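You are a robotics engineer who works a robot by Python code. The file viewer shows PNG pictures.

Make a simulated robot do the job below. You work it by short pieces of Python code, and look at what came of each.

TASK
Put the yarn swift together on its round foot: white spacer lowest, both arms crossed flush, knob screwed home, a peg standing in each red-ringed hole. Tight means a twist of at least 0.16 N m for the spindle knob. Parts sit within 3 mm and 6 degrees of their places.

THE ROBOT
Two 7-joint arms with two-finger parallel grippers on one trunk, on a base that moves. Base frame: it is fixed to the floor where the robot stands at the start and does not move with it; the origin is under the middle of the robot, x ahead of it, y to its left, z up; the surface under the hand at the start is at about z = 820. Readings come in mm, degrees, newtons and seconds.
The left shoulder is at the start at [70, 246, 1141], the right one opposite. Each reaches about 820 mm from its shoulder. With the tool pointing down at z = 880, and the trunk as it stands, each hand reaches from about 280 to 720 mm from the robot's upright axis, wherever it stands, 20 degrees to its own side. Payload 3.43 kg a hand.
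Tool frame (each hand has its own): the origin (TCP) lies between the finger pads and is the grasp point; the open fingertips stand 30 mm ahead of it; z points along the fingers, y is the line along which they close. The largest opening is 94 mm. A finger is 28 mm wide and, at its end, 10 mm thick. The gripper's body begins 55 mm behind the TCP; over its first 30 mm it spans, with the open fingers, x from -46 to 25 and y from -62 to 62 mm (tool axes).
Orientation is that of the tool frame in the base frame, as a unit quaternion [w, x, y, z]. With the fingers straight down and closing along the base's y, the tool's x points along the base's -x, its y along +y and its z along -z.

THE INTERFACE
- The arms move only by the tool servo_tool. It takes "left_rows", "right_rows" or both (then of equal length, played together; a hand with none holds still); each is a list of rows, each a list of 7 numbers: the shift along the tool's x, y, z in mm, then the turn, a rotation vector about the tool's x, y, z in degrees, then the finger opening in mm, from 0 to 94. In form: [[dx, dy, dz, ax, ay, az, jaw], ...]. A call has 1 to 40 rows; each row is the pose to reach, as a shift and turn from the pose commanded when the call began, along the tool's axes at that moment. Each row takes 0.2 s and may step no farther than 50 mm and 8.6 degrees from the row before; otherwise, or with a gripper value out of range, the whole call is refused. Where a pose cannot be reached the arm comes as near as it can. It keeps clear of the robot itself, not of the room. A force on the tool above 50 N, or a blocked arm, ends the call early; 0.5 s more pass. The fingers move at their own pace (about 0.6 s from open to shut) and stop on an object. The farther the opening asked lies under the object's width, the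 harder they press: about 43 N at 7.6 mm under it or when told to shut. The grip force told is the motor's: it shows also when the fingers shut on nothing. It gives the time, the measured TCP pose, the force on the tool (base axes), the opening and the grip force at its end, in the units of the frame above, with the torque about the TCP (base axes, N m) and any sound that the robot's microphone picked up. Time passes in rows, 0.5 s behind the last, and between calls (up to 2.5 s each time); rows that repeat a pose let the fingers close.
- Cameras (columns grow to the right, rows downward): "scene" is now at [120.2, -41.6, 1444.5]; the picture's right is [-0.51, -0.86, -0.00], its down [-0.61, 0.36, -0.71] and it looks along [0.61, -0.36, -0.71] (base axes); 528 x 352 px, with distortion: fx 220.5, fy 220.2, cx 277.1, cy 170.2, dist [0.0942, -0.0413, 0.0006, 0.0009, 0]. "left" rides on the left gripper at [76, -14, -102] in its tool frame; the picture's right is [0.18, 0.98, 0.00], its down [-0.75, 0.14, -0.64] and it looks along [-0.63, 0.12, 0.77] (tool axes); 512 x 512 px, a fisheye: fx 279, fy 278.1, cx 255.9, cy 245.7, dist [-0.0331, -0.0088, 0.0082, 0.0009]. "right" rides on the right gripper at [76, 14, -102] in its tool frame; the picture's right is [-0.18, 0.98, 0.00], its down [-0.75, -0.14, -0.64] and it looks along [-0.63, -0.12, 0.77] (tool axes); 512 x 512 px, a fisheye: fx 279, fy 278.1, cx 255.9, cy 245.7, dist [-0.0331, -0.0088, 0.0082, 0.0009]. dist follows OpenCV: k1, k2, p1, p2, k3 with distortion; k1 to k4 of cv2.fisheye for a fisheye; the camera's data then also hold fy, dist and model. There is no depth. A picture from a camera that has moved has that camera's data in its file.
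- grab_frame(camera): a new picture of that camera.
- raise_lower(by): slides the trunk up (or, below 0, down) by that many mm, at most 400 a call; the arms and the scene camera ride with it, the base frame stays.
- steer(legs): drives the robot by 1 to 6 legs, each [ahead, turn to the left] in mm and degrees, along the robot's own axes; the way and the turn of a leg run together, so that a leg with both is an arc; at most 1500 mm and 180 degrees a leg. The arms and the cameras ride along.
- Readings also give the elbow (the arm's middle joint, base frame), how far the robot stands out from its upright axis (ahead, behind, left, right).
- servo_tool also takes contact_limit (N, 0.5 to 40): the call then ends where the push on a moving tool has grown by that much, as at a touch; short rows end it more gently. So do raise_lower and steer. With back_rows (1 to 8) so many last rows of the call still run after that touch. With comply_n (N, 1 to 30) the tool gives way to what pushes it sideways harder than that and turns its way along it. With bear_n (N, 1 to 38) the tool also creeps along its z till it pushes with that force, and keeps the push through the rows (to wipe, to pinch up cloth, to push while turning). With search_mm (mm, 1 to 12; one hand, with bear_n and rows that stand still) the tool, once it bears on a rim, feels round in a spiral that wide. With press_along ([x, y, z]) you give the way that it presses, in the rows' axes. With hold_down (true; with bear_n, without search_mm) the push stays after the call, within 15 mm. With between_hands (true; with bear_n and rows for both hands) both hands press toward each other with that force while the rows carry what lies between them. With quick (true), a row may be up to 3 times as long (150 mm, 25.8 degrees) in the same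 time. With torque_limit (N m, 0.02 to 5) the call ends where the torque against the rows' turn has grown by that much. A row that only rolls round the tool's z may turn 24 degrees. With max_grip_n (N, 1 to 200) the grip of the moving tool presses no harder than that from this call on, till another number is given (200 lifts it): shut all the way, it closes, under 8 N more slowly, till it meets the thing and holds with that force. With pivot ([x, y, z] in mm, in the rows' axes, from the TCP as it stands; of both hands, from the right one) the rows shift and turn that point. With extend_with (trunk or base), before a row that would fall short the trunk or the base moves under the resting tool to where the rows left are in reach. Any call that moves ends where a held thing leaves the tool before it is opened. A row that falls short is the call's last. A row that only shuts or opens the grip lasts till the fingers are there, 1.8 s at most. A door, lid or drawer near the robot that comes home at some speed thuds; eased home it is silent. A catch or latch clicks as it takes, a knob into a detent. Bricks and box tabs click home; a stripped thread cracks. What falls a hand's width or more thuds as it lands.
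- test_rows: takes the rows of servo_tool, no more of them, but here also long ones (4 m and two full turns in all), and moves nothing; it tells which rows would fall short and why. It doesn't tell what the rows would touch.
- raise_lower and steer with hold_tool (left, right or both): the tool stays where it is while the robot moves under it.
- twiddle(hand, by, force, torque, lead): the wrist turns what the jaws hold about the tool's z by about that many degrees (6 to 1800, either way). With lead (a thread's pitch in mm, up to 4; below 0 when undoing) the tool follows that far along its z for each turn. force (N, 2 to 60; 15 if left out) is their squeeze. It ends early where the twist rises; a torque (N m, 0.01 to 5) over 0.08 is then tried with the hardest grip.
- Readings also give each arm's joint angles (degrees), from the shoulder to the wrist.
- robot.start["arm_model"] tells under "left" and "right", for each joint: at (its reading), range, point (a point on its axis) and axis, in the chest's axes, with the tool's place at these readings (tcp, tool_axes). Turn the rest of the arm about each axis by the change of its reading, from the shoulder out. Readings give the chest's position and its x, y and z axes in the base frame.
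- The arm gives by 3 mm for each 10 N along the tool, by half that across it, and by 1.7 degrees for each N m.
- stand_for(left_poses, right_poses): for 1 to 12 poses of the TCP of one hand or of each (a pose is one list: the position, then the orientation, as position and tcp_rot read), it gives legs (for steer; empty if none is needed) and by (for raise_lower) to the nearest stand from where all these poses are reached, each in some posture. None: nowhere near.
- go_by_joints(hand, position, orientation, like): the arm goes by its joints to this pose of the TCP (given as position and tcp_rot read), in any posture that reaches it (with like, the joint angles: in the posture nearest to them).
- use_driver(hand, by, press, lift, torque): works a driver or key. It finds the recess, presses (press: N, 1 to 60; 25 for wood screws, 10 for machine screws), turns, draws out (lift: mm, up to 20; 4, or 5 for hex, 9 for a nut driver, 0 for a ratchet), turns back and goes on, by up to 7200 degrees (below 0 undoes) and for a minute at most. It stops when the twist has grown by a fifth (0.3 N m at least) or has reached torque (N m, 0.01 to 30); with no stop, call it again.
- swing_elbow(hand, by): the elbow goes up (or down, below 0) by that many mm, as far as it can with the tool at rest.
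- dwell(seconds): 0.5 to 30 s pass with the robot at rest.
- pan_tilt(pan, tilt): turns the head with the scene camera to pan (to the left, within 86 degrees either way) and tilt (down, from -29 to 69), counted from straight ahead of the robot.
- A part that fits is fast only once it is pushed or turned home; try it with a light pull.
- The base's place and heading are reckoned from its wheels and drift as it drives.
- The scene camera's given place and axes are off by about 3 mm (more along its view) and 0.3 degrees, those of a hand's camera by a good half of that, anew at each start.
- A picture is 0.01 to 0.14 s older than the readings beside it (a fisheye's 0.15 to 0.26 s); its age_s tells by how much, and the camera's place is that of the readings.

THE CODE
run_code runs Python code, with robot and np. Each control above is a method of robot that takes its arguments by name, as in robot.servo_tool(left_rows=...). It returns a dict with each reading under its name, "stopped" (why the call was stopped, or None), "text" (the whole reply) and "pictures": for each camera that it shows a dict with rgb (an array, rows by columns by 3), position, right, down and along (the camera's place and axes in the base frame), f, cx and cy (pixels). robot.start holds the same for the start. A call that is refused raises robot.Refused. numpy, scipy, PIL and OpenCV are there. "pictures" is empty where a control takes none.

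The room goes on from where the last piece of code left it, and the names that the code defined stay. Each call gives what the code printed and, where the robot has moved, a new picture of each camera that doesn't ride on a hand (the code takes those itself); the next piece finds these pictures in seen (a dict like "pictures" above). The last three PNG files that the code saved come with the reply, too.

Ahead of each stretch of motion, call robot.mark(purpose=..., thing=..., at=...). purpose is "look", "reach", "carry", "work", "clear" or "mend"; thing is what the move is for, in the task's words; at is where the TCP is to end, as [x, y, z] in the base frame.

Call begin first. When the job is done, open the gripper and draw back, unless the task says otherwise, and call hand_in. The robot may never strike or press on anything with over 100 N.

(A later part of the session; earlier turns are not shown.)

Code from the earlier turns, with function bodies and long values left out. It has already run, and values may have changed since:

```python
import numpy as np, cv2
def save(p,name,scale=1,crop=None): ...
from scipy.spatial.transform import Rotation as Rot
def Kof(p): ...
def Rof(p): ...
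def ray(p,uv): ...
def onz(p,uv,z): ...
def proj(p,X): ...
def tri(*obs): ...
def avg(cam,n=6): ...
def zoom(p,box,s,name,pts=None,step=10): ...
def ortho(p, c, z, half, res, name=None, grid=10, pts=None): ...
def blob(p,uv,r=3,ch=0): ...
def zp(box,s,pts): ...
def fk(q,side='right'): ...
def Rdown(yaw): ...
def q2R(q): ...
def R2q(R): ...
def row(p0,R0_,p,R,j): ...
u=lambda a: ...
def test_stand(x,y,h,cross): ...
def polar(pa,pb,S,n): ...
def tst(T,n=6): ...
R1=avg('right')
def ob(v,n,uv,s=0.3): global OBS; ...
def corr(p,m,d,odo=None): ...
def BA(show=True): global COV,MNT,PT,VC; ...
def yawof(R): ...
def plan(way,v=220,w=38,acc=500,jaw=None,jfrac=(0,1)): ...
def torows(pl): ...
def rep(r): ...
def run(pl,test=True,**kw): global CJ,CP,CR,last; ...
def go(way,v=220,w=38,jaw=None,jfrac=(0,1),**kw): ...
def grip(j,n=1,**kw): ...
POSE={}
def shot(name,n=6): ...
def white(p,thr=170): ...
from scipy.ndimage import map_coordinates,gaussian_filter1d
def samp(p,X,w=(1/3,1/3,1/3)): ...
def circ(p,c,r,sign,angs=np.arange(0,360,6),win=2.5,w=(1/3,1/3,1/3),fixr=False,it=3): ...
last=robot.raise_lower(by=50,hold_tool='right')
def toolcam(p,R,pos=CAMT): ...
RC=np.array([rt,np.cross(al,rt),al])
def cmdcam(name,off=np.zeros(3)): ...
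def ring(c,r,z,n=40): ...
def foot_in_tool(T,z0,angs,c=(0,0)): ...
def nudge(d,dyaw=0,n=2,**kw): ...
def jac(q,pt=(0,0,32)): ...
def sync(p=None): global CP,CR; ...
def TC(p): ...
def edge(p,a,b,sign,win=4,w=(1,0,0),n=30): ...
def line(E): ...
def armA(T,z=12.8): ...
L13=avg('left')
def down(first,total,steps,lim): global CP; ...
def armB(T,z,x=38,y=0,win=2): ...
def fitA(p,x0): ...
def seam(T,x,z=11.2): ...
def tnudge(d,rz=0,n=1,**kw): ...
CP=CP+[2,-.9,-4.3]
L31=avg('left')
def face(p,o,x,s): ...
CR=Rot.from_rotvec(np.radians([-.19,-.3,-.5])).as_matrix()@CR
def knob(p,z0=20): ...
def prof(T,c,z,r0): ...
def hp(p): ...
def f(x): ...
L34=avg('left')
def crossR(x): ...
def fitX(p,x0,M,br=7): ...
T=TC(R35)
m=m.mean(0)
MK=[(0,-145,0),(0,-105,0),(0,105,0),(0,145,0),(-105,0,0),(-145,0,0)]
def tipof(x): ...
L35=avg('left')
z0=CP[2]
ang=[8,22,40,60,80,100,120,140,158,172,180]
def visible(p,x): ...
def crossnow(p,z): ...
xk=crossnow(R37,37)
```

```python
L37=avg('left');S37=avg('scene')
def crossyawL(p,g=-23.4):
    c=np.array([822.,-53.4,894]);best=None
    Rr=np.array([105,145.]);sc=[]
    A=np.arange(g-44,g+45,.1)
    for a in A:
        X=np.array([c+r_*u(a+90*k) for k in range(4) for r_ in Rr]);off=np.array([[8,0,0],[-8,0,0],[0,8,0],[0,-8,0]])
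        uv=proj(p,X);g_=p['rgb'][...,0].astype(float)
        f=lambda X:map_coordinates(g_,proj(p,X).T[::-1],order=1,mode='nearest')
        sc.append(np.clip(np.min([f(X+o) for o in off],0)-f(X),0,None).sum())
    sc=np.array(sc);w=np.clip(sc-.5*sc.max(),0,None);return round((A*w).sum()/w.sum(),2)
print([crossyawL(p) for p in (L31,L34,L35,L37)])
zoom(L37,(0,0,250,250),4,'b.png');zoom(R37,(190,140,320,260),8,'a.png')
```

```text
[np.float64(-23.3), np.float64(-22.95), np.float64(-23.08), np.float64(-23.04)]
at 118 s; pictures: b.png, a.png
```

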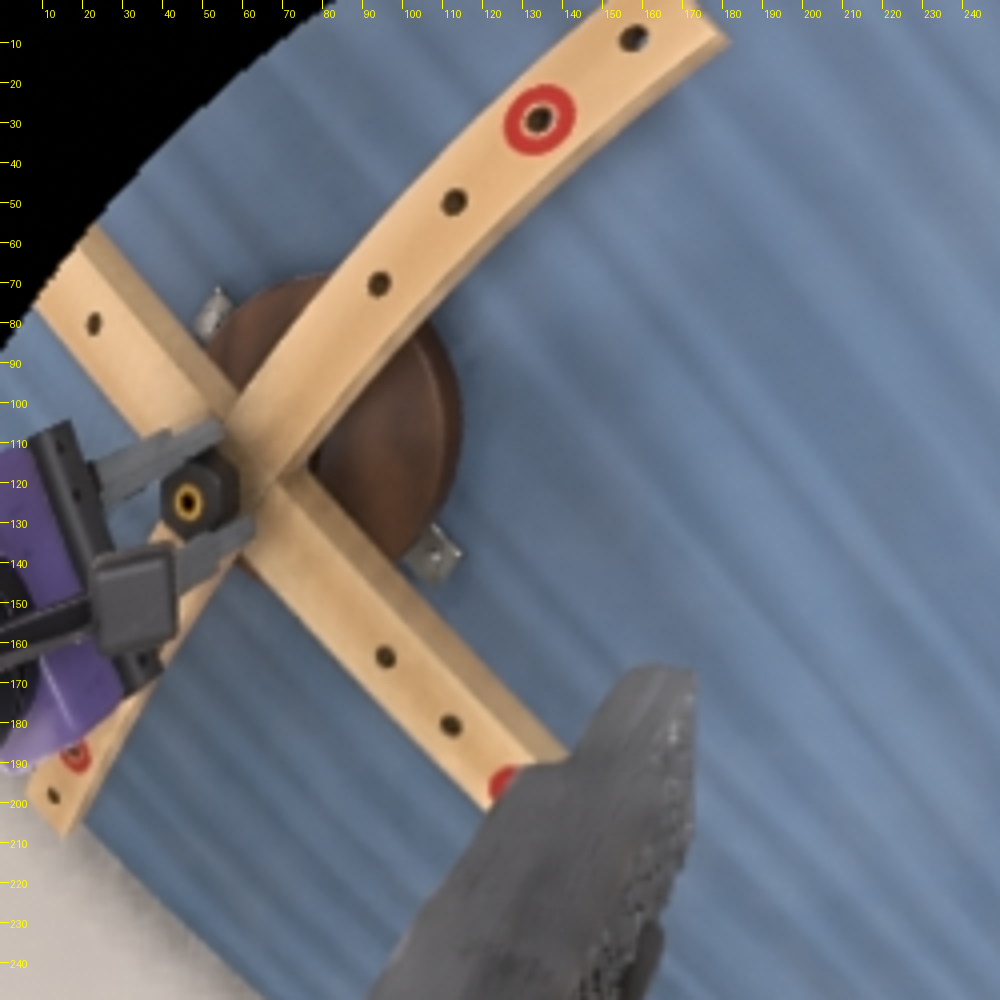

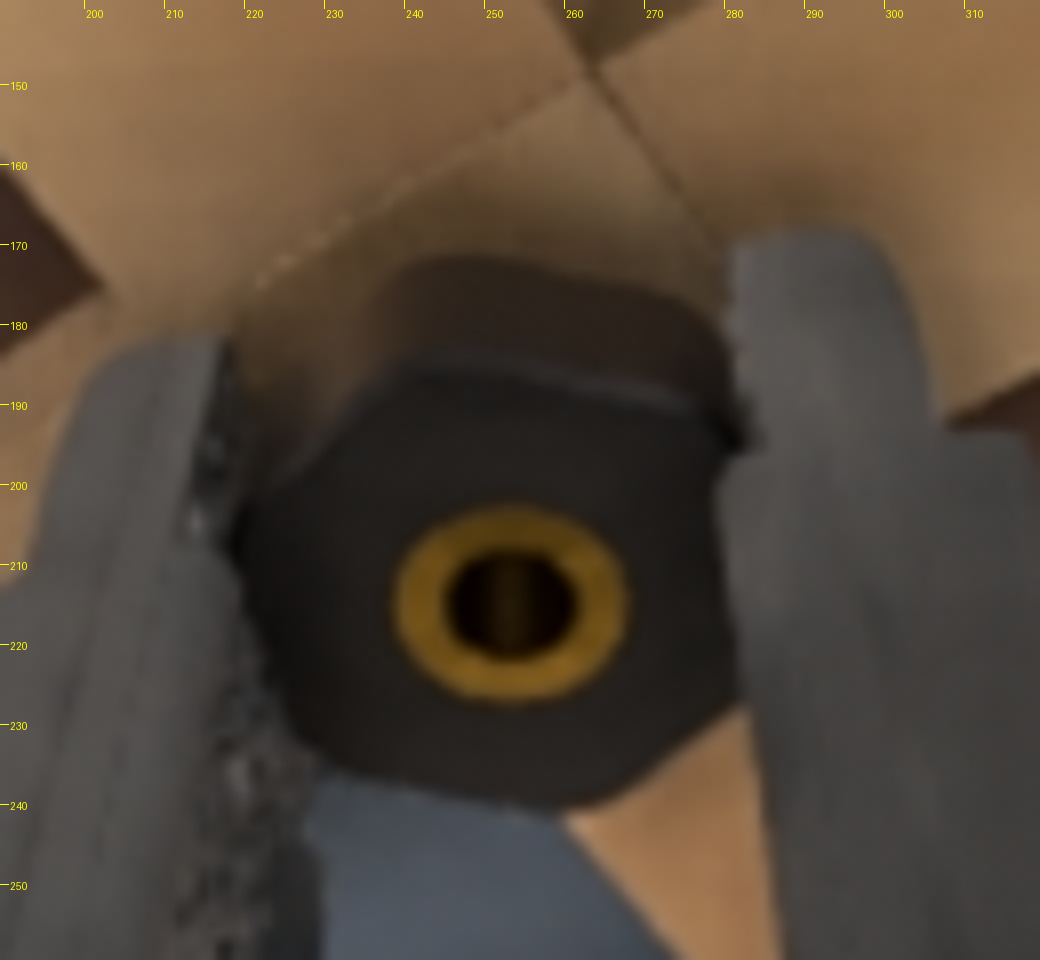

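```python
robot.mark(purpose='work',thing='knob',at=(CP-[0,0,3]).tolist())
tnudge([0,0,-2.5])
r=robot.twiddle(hand='right',by=1080,force=15,torque=0.3,lead=0.6);last=r;rep(r)
shot('R38');save(R38,'a.png',2);print(yawof(q2R(r['right_tcp_rot'])))
c,rr=knob(R38,15);print('knob top z',117*7.1/rr-102)
xk=crossnow(R38,36)
```

```text
t 118.7 stop None | cmd [817.97 -56.3  934.86] -49.9 read-cmd [ 0.53 -0.9  -3.26] rot [0.12, 0.07, 0.0] | F [2.9, 3.2, 0.7] M [0.08, 0.03, 0.01] open 31.7 39.6 | q [132.5, -12.5, -25.0, 106.1, 56.2, -46.1, 37.9] chest z 1192.1
    {"right joints allow a turn about the tool's z of": [70.0, -300.0]}
t 166.2 stop None | cmd [817.97 -56.3  934.86] -49.9 read-cmd [-0.07  1.8  -5.96] rot [-0.1, 0.94, -0.92] | F [-0.2, -0.1, 0.1] M [-0.03, -0.01, 0.01] open 49.8 0.1 | q [136.4, 0.9, -15.3, 105.1, 28.0, -39.4, 55.9] chest z 1193.6
    {'left_mean force': [0.4, 0.1, 0.06], 'right_mean force': [-0.03, -0.5, 0.18], 'fingers rolled': 1080.0, 'strokes': 7}
R38 cam in cmd tool [ 76.38  17.58 -97.3 ]
-50.82431416113623
knob ring [-0.57 -0.63 15.  ] 7.21 0.06
knob top z 13.21497919556171
cross [  1.14   0.98  35.17   0.2    0.85 -27.5 ] res 0.24 tip [ 0.92  1.04 20.47]
at 166 s; pictures: scene, a.png
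```

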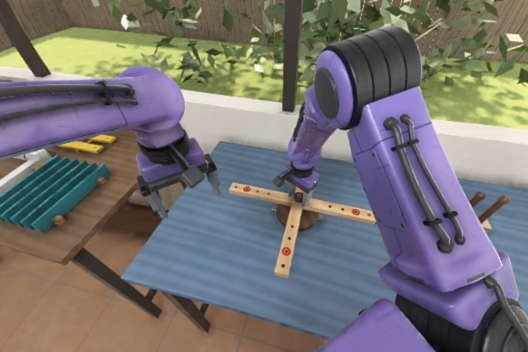

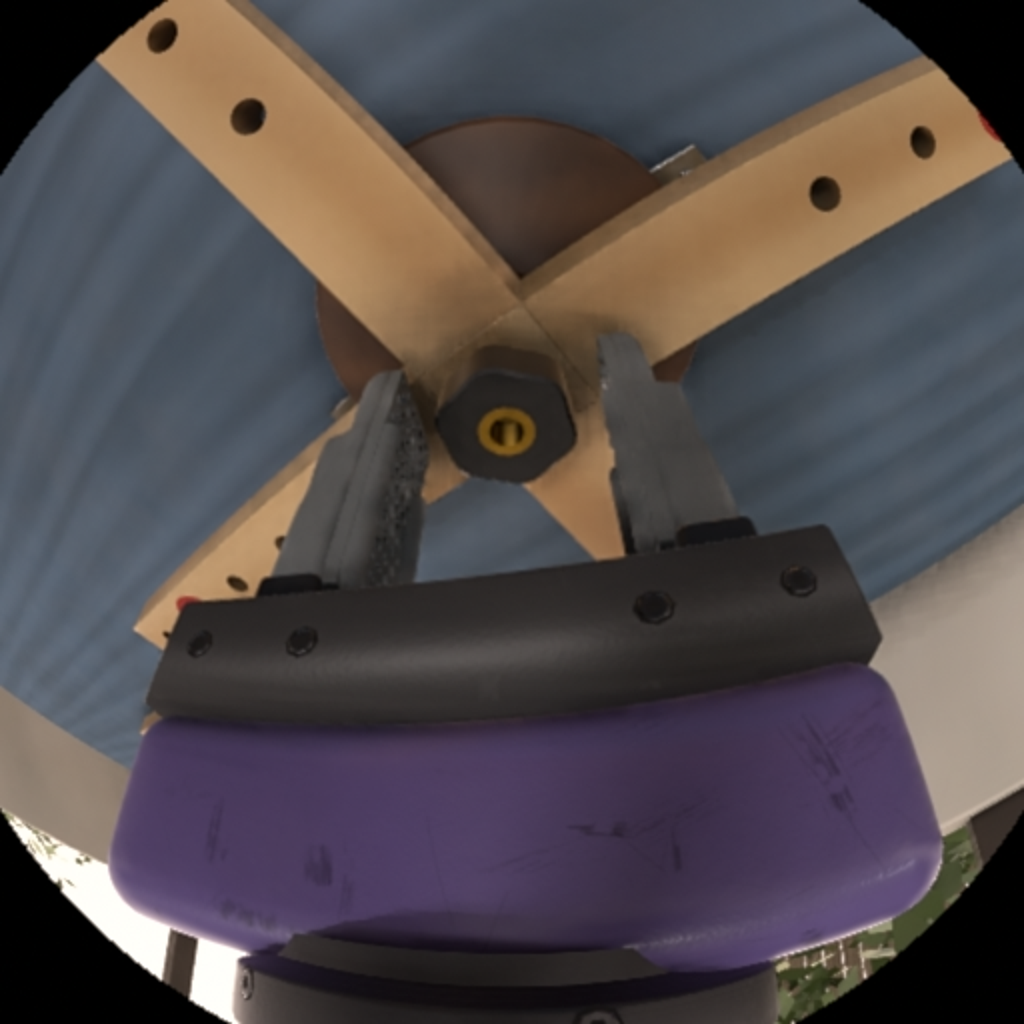

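```python
r=robot.twiddle(hand='right',by=1800,force=15,torque=0.3,lead=0.4);last=r;rep(r)
shot('R39');save(R39,'a.png',2);print(yawof(q2R(r['right_tcp_rot'])))
L39=avg('left');print('cross',crossyawL(L39))
c,rr=knob(R39,15);print('knob top z',117*7.1/rr-102)
xk=crossnow(R39,34)
```

```text
t 186.7 stop the twist at the wrist rose to the torque asked for | cmd [817.97 -56.3  934.86] -49.9 read-cmd [ 1.03  0.9  -6.06] rot [0.06, 0.75, 42.57] | F [-0.3, 0.3, 0.0] M [0.01, 0.02, 0.0] open 48.9 0.0 | q [139.7, 26.0, 0.2, 105.0, -22.5, -43.1, 51.0] chest z 1193.6
    {'left_mean force': [-0.26, 0.01, 0.06], 'right_mean force': [-0.23, -0.01, -0.05], 'fingers rolled': 188.0, 'strokes': 4}
R39 cam in cmd tool [ 64.72 -40.46 -98.55]
-7.338163385505191
cross -23.03
knob ring [ 0.55 -0.16 15.  ] 7.24 0.06
knob top z 12.737569060773467
cross [ 2.09  0.63 33.65 -0.03 -0.01 16.07] res 0.07 tip [ 2.1   0.63 18.95]
at 187 s; pictures: scene, a.png
```

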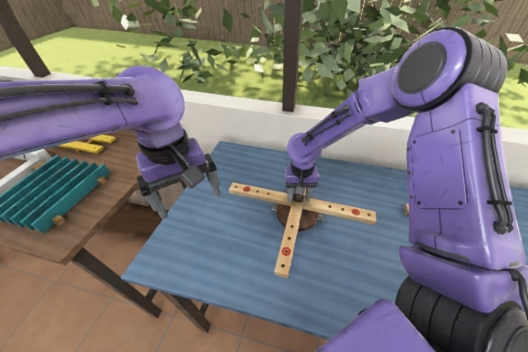

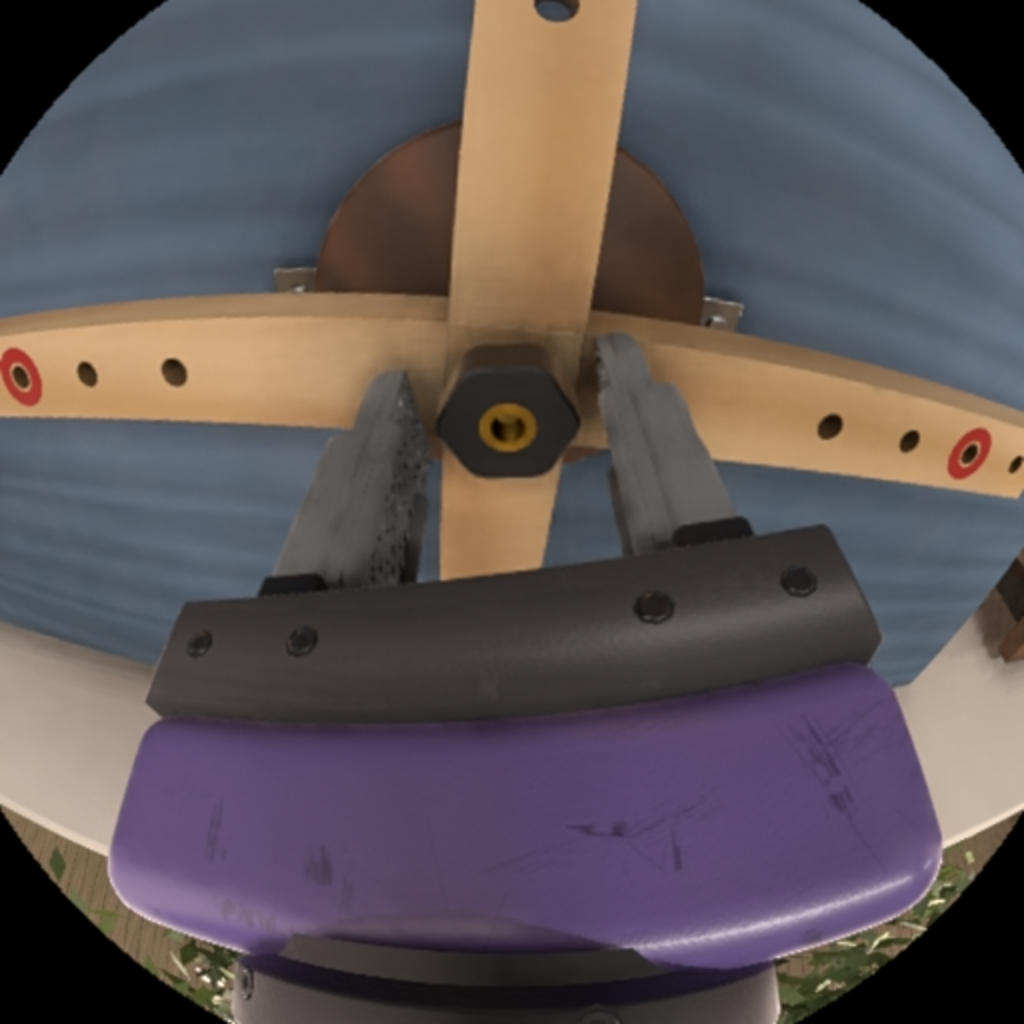

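```python
sync(R39);CJ=49.
def Rt(yaw,tilt): return Rdown(yaw)@Rot.from_euler('y',-tilt,degrees=True).as_matrix()
def yt(R): return np.degrees(np.arctan2(-R[0,1],R[1,1])),np.degrees(np.arctan2(-R[2,0],-R[2,2]))
CT=np.array([0,0,14.]);TH=35
def plan2(way,v=200,w=36,acc=500,jaw=None,jfrac=0):
    """way: (place of the grip point CT, yaw, tilt)"""
    P_=np.array([np.r_[CP+CR@CT,yt(CR)]]+[np.r_[p,y,t] for p,y,t in way],float)
    E=Rot.from_matrix(Rt(*yt(CR)).T@CR).as_rotvec()
    seg=np.maximum(np.linalg.norm(np.diff(P_[:,:3],axis=0),axis=1)/v,np.linalg.norm(np.diff(P_[:,3:],axis=0),axis=1)/w)+1e-9
    T=np.r_[0,np.cumsum(seg)];ta=max(v/acc,.3);n=max(2,int(np.ceil((T[-1]+ta)/.2)));k=(T[-1]+ta)/n;out=[]
    for i in range(1,n+1):
        ts=i*k-np.linspace(0,ta,21);q=np.array([np.interp(ts,T,P_[:,j]).mean() for j in range(5)])
        R=Rt(q[3],q[4])@Rot.from_rotvec(E*(1-i/n)).as_matrix()
        out.append((q[:3]-R@CT,R,CJ if jaw is None or i/n<=jfrac else jaw))
    return out
PG=[np.array([754,-461,914.])+60*k*u(-112.6) for k in range(4)]
def back(C,yaw,d): return C-d*Rt(yaw,TH)[:,2]
YP=-22.6
C0=CP+CR@CT
pl=plan2([(C0+[0,0,45],-7.3,0),([745,-290,1010],-17,22),(back(PG[0],YP,105),YP,TH),(back(PG[0],YP,45),YP,TH)],jaw=40,jfrac=.4)
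robot.mark(purpose='reach',thing='peg',at=(PG[0]-Rt(YP,TH)@CT).tolist())
run(pl);print(last['right_elbow'])
shot('R40');save(R40,'a.png',2);L40=avg('left');S40=avg('scene');zoom(L40,(20,90,100,160),12,'b.png')
```

```text
t 190.3 stop None | cmd [ 722.76 -448.    962.33] -22.6 read-cmd [ 0.14 -1.3  -0.03] rot [-0.12, 0.0, -0.05] | F [0.3, 0.6, -0.6] M [0.02, 0.0, 0.0] open 40.0 0.1 | q [153.5, 30.2, -69.2, 118.5, 118.1, -34.1, -117.2] chest z 1193.7
    {"right joints allow a turn about the tool's z of": [300.0, -110.0]}
[569.4, -227.0, 1398.0]
R40 cam in cmd tool [  78.32   15.25 -103.27]
at 190 s; pictures: scene, a.png, b.png
```

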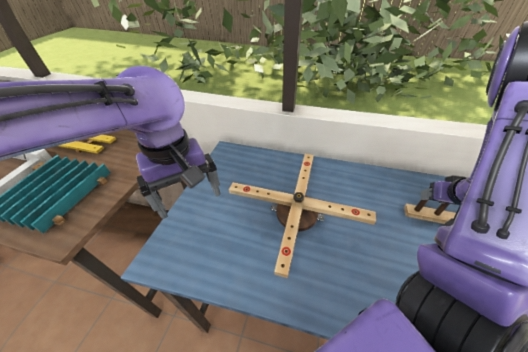

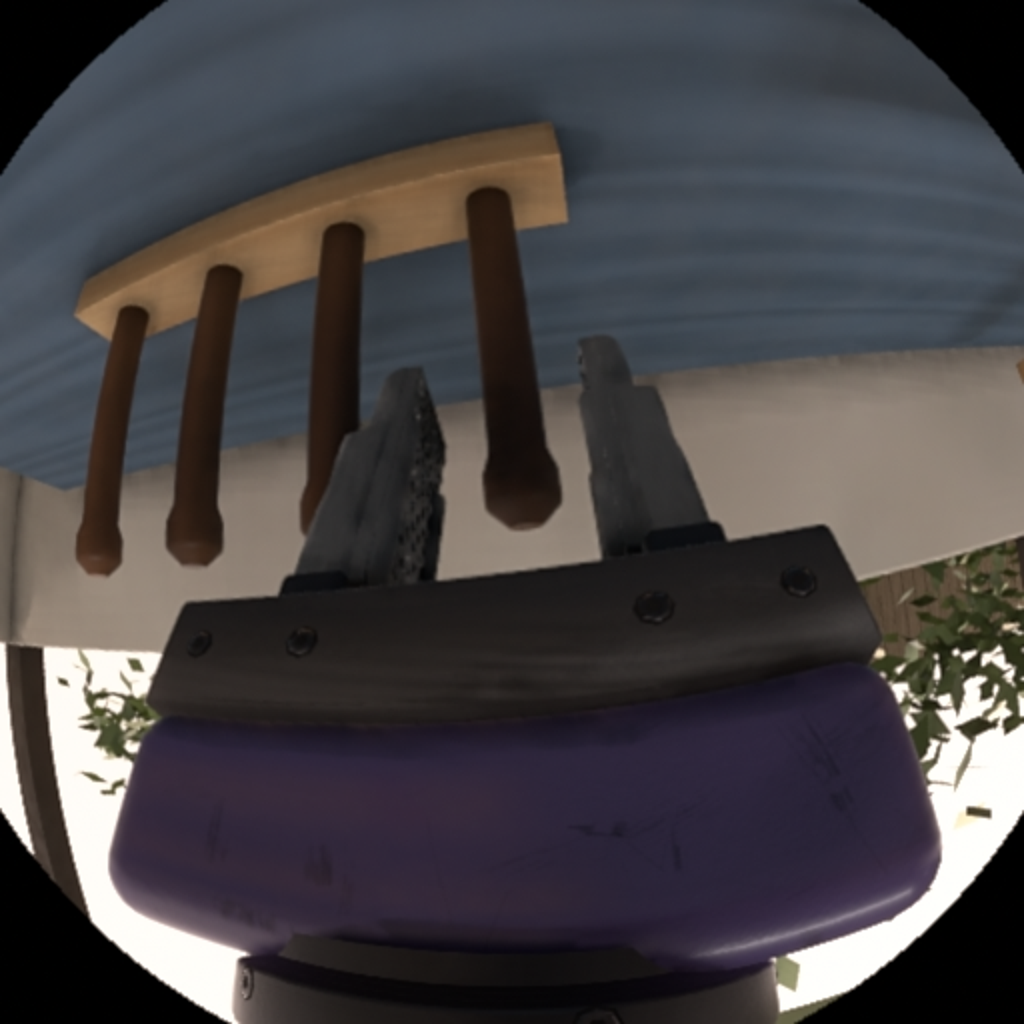

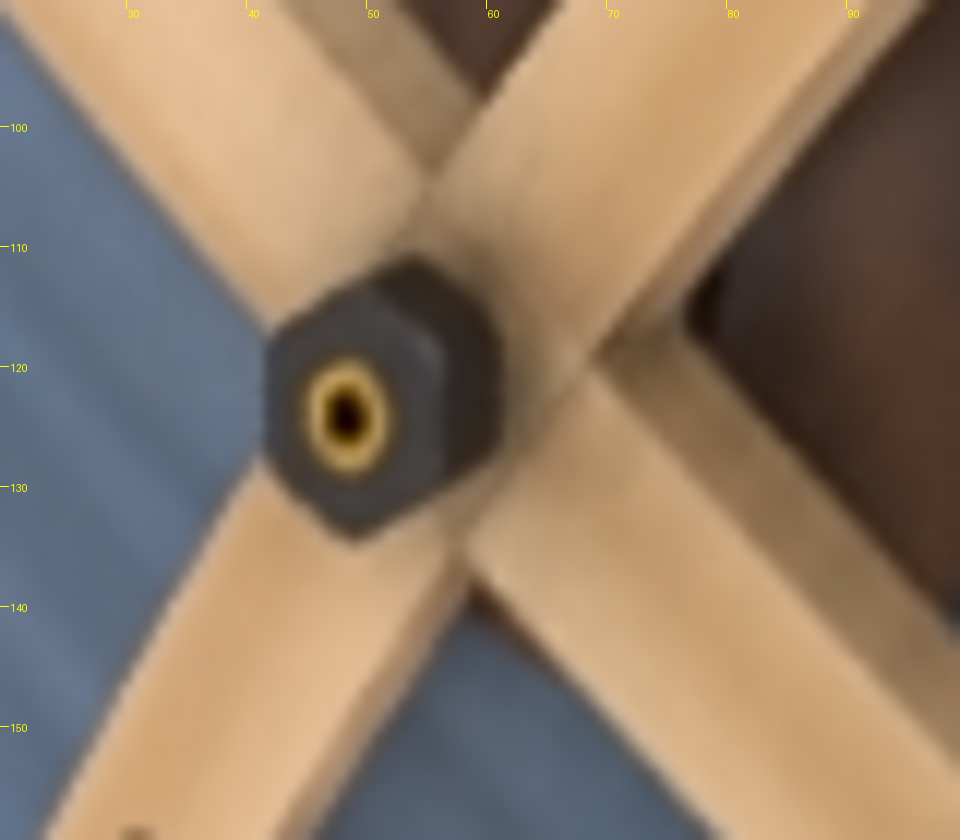

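```python
CAM3=np.array([74.7,15,-102])
def WC(name):
    p=globals()[name];cp,cr,_=POSE[name];return toolcam(p,RC@cr.T,cp+cr@CAM3)
def cyl(W,c,r,zs,win=3,w=(0,0,1),sign=1,tilt=(0,0),fittilt=True,fixd=False):
    """near-vertical cylinder through c; returns centre at c's height, sideways lean (deg), residual"""
    c=np.array(c,float);o=W['position'];lean=0.
    for k in range(4):
        f=np.r_[(c-o)[:2],0];D=np.linalg.norm(f);f/=D;s=np.array([-f[1],f[0],0]);t=np.linspace(-win,win,101);re=r*D/np.sqrt(D*D-r*r);E=[]
        for sg in (1,-1):
            B=np.array([np.r_[c[:2],z]+s*lean*(z-c[2]) for z in zs]);I=samp(W,B[:,None]+sg*s*(re+t)[None,:,None],w)
            G=sign*gaussian_filter1d(I,2,axis=1,order=1);G=np.clip(G-.5*G.max(1)[:,None],0,None)+1e-12;E.append(re+(G*t).sum(1)/G.sum(1))
        mid=(E[0]-E[1])/2;hw=np.median((E[0]+E[1])/2)
        a,b=np.polyfit(np.array(zs)-c[2],mid,1) if fittilt else (0,np.median(mid))
        lean+=a;c=c+s*b
        if not fixd: c=c+f*D*(re/hw-1)
        win=min(win,2)
    return c,round(np.degrees(lean),2),round(hw/re*r,2)
W=WC('R40')
bases=[(488,200),(343,234),(224,276),(133,316)];balls=[(523,492),None,(195,534),(99,548)]
for b,t in zip(bases,balls):
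    c=onz(W,np.array(b)/2,843);print(c,cyl(W,c,8,np.arange(868,905,3),fixd=True),cyl(W,c,8,np.arange(868,905,3)))
    if t: d=ray(W,np.array(t)/2)[0];k=np.linalg.norm((c-W['position'])[:2])/np.linalg.norm(d[:2]);print('   ball',W['position']+k*d)
print('rack top',onz(W,np.array([(561,155),(568,221),(75,315)])/2,843),'bottom',onz(W,np.array([(552,122)])/2,819.5))
q=dict(R40);q['rgb']=np.clip(R40['rgb']*1.8,0,255).astype(np.uint8);zoom(q,(140,50,310,275),5,'b.png')
```

```text
[ 754.77 -462.14  843.  ] (array([ 754.58, -462.49,  843.  ]), np.float64(0.19), np.float64(8.49)) (array([ 747.02, -458.34,  843.  ]), np.float64(0.13), np.float64(8.0))
   ball [ 754.86 -461.99  960.69]
[ 731.54 -517.44  843.  ] (array([ 731.62, -517.37,  843.  ]), np.float64(0.04), np.float64(8.53)) (array([ 723.93, -508.98,  843.  ]), np.float64(0.31), np.float64(8.02))
[ 709.47 -573.62  843.  ] (array([ 709.42, -573.64,  843.  ]), np.float64(-0.01), np.float64(8.59)) (array([ 703.05, -561.27,  843.  ]), np.float64(0.25), np.float64(8.0))
   ball [ 710.03 -573.34  958.9 ]
[ 686.83 -630.22  843.  ] (array([ 686.55, -630.3 ,  843.  ]), np.float64(0.1), np.float64(8.67)) (array([ 681.54, -612.72,  843.  ]), np.float64(0.11), np.float64(7.96))
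   ball [ 687.25 -630.1   958.77]
rack top [[ 749.74 -427.55  843.  ]
 [ 784.93 -442.42  843.  ]
 [ 657.43 -648.12  843.  ]] bottom [[ 750.68 -427.72  819.5 ]]
at 190 s; pictures: b.png
```

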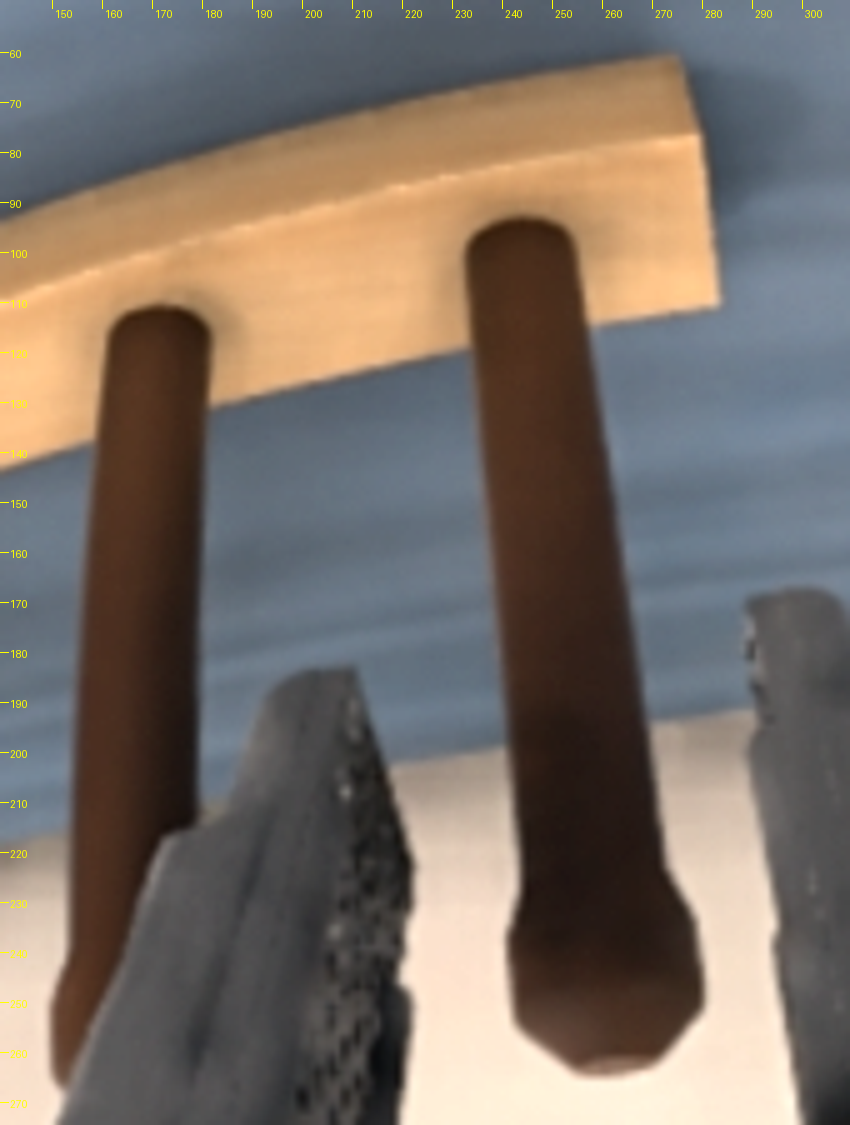

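```python
PG=[np.array([754.3,-462.3,913.]),np.array([731.6,-517.5,913.]),np.array([709.2,-573.3,913.]),np.array([686.6,-629,913.])]
def pegoff(name,zs=None):
    cp,cr,_=POSE[name];C=cp+cr@CT;W=WC(name);yw=yt(cr)[0]
    c,lean,r=cyl(W,C,8.5,np.arange(C[2]-52,C[2]-24,2),win=5)
    d=c-C;print('peg rel. to grip point: ahead %.2f left %.2f lean %.2f'%(d@u(yw),d@u(yw+90),lean));return d@u(yw),d@u(yw+90)
run(plan2([(PG[0],YP,TH)],v=70))
shot('R41');a,l=pegoff('R41')
if abs(l)<2 and abs(a)<6:
    grip(0);shot('R42');pegoff('R42');save(R42,'a.png',2)
else: save(R41,'a.png',2)
```

```text
t 191.6 stop None | cmd [ 746.89 -459.21  924.47] -22.6 read-cmd [ 0.11  0.91 -1.97] rot [0.03, -0.03, -0.13] | F [0.3, -0.1, -0.5] M [0.02, 0.04, -0.01] open 40.0 0.0 | q [147.9, 37.5, -63.3, 110.9, 122.8, -32.4, -120.9] chest z 1193.7
    {"right joints allow a turn about the tool's z of": [320.0, -110.0]}
R41 cam in cmd tool [  78.07   15.57 -101.46]
peg rel. to grip point: ahead 1.43 left -0.65 lean -0.26
t 192.1 stop None | cmd [ 746.89 -459.21  924.47] -22.6 read-cmd [ 0.11  1.01 -1.67] rot [-0.12, 0.0, -0.05] | F [-0.1, 0.1, 1.5] M [0.01, 0.0, -0.01] open 20.2 43.0 | q [147.9, 37.5, -63.3, 110.8, 122.7, -32.4, -120.8] chest z 1193.7
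    {'left_mean force': [0.1, -0.03, -0.34], 'right_mean force': [-0.19, 0.26, 0.74], "right joints allow a turn about the tool's z of": [320.0, -110.0]}
R42 cam in cmd tool [  77.87   15.66 -101.81]
peg rel. to grip point: ahead -0.35 left -0.21 lean 0.85
at 192 s; pictures: scene, a.png
```

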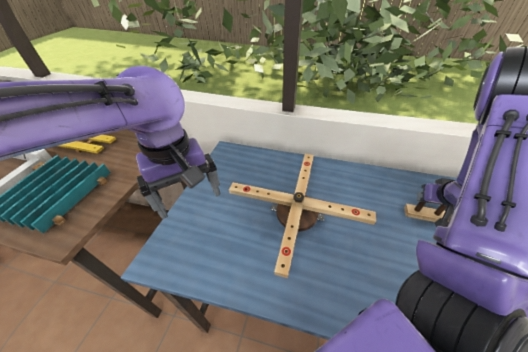

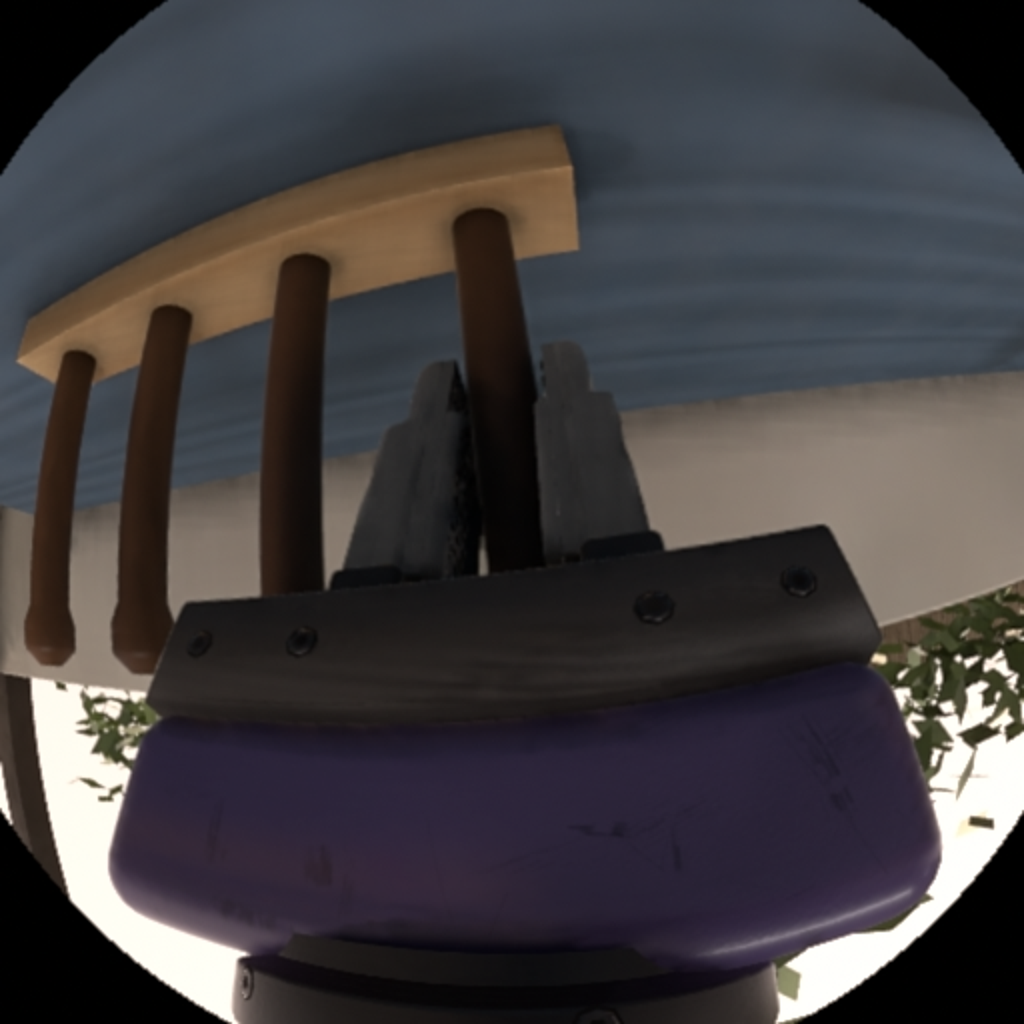

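```python
last=robot.dwell(seconds=0.5);rep(last)
shot('R42');pegoff('R42')
q=dict(R42);q['rgb']=np.clip(R42['rgb']*2.5,0,255).astype(np.uint8);zoom(q,(160,90,340,300),5,'b.png')
S42=avg('scene');zoom(S42,(400,160,470,230),14,'a.png')
zoom(L13,(0,80,70,170),12,'c.png')
```

```text
t 192.6 stop None | cmd [ 746.89 -459.21  924.47] -22.6 read-cmd [ 0.11  1.01 -1.67] rot [-0.12, 0.0, -0.05] | F [0.3, 0.3, 0.6] M [-0.01, -0.05, -0.03] open 20.1 43.2 | q [147.9, 37.5, -63.3, 110.8, 122.7, -32.4, -120.8] chest z 1193.7
    {'left_mean force': [0.02, 0.17, 0.21], 'right_mean force': [0.04, 0.05, 1.08]}
R42 cam in cmd tool [  78.01   15.62 -101.78]
peg rel. to grip point: ahead -0.40 left -0.16 lean 0.98
at 193 s; pictures: scene, b.png, a.png, c.png
```

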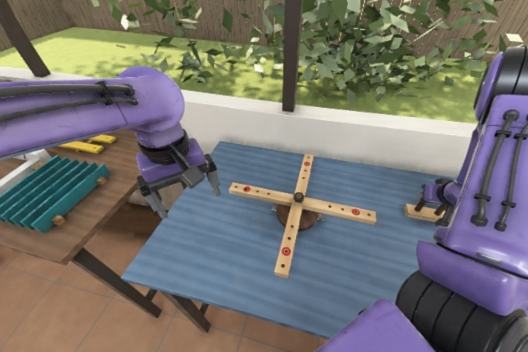

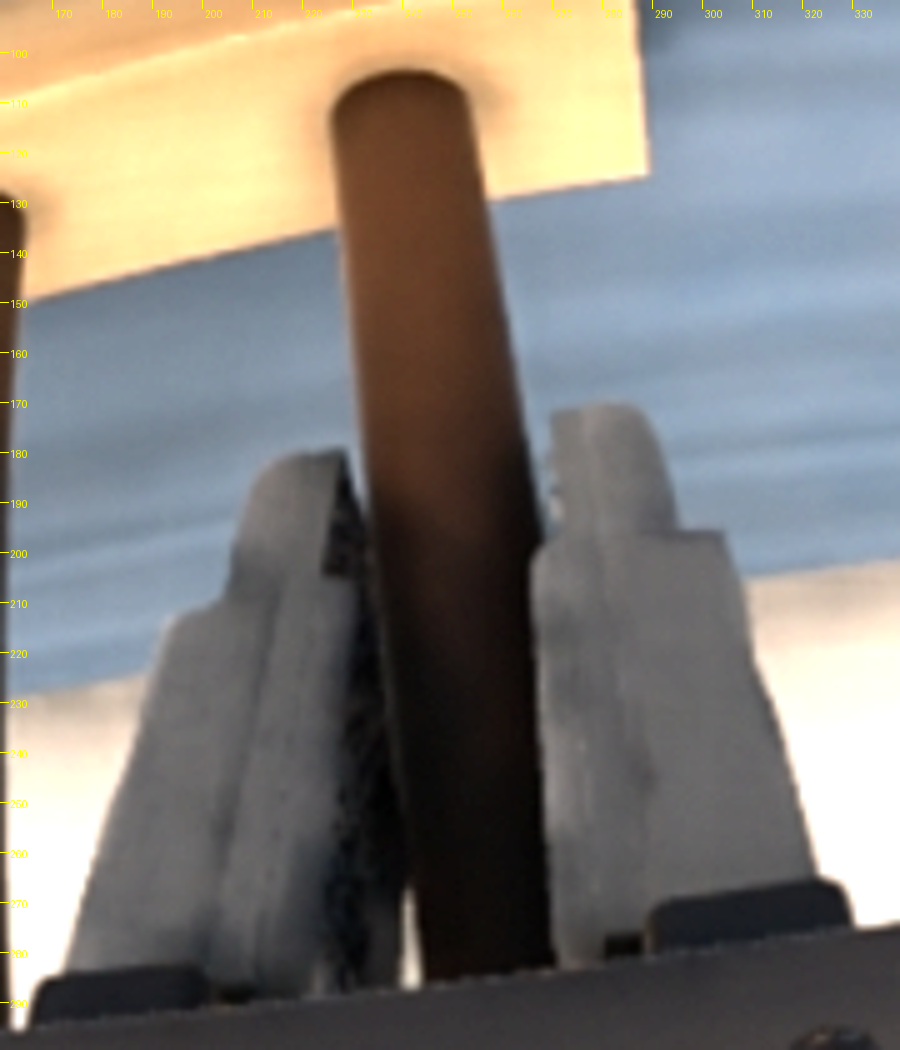

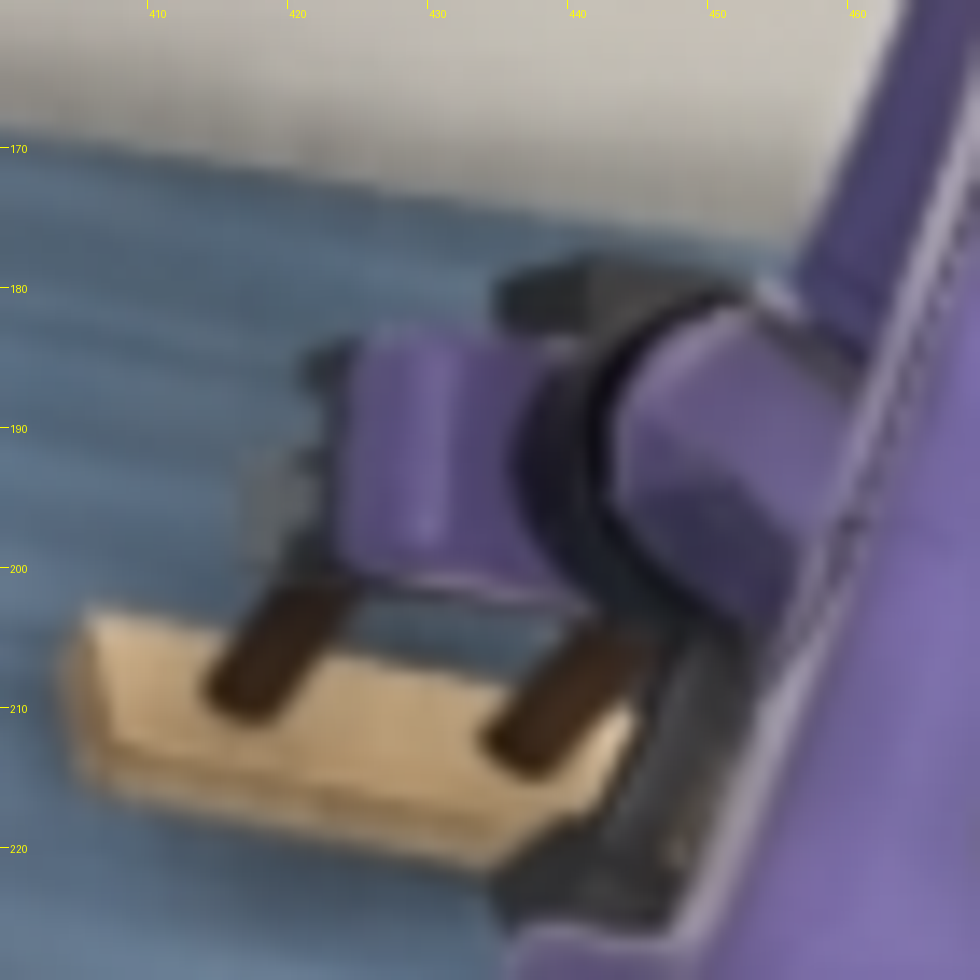

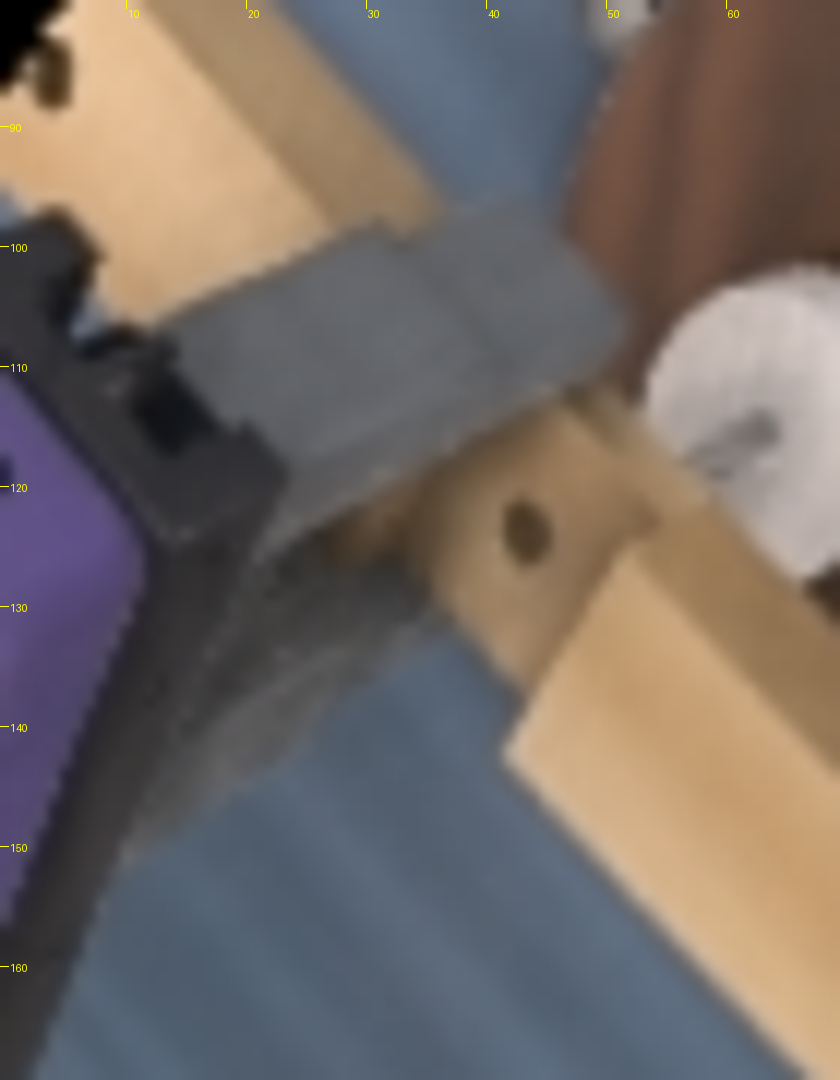

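```python
def ony(p,uv,y):
    T=toolcam(p,RC,CAM3);d=ray(T,uv);return CAM3+d*((y-CAM3[1])/d[:,1])[:,None]
print(ony(R3,[(189,186.5),(202.7,226),(199,249),(199.8,254),(193,288),(193,249),(186,288)],-32.7))
print(ony(R1,[(180,231),(173.5,254),(173.5,259),(163,295),(167,254)],-47.9))
q=dict(R1);q['rgb']=np.clip(R1['rgb']*2.,0,255).astype(np.uint8)
zoom(q,(110,185,200,305),9,'b.png',pts=proj(toolcam(R1,RC,CAM3),[[x,-47.9,z] for x in(-22,-14,14) for z in (30,20,10,0,-10,-20,-30)]))
```

```text
[[ 14.23 -32.7   29.08]
 [-12.43 -32.7   28.68]
 [-14.7  -32.7   10.55]
 [-16.93 -32.7    8.94]
 [-17.48 -32.7  -15.15]
 [ -8.35 -32.7    3.26]
 [-10.7  -32.7  -21.1 ]]
[[-13.66 -47.9   29.28]
 [-14.87 -47.9    9.64]
 [-16.37 -47.9    7.14]
 [-16.64 -47.9  -18.68]
 [ -9.11 -47.9    3.24]]
at 193 s; pictures: b.png
```

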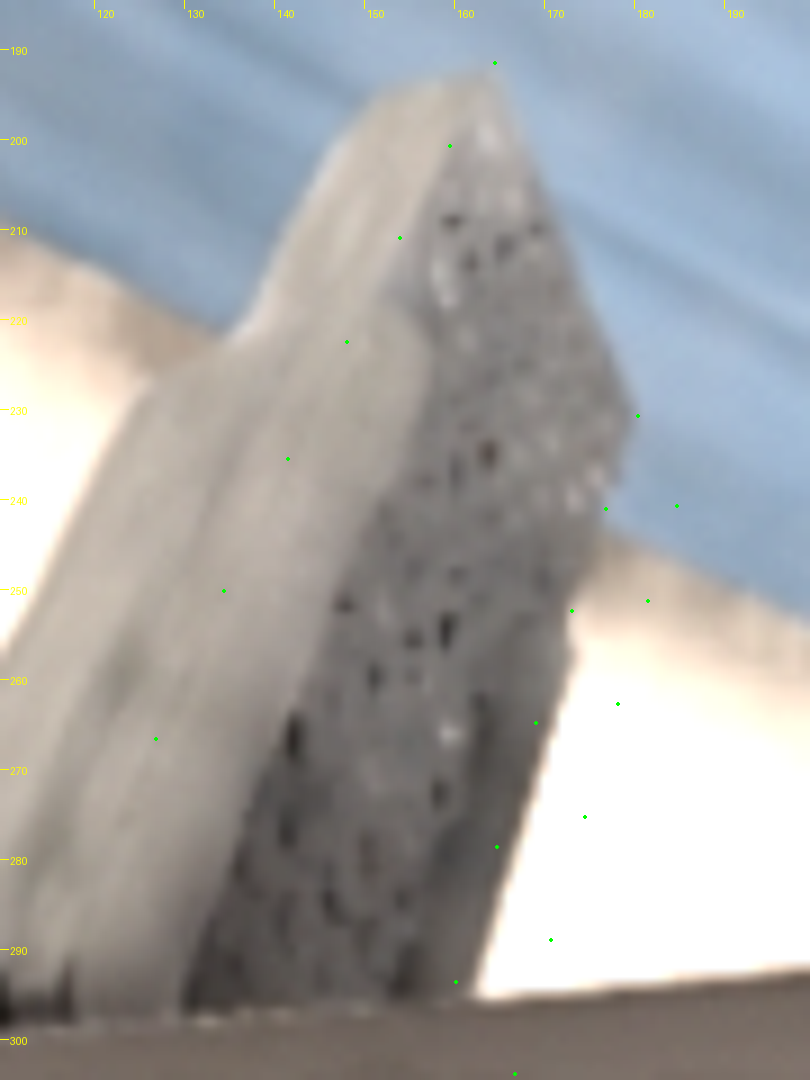

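```python
FC=np.array([816.5,-54.5,894]);HO=[FC+185*u(a) for a in (67,-23,157,-113)]
robot.mark(purpose='carry',thing='peg',at=(HO[0]+[0,0,70]-Rt(55,TH)@CT).tolist())
C0=CP+CR@CT
r=run(plan2([(C0+[0,0,32],YP,TH)],v=25),contact_limit=8)
shot('R43');save(R43,'a.png',2);pegoff('R43')
```

```text
t 194.7 stop None | cmd [ 746.89 -459.21  956.47] -22.6 read-cmd [-0.19 -0.69 -1.87] rot [0.03, -0.03, -0.13] | F [-0.4, 0.2, -0.4] M [0.0, -0.01, 0.0] open 20.1 42.5 | q [151.6, 33.1, -66.4, 112.5, 114.7, -31.6, -113.5] chest z 1193.7
    {"right joints allow a turn about the tool's z of": [300.0, -110.0]}
R43 cam in cmd tool [  78.65   14.41 -101.87]
peg rel. to grip point: ahead -1.13 left 0.02 lean 1.17
at 195 s; pictures: scene, a.png
```

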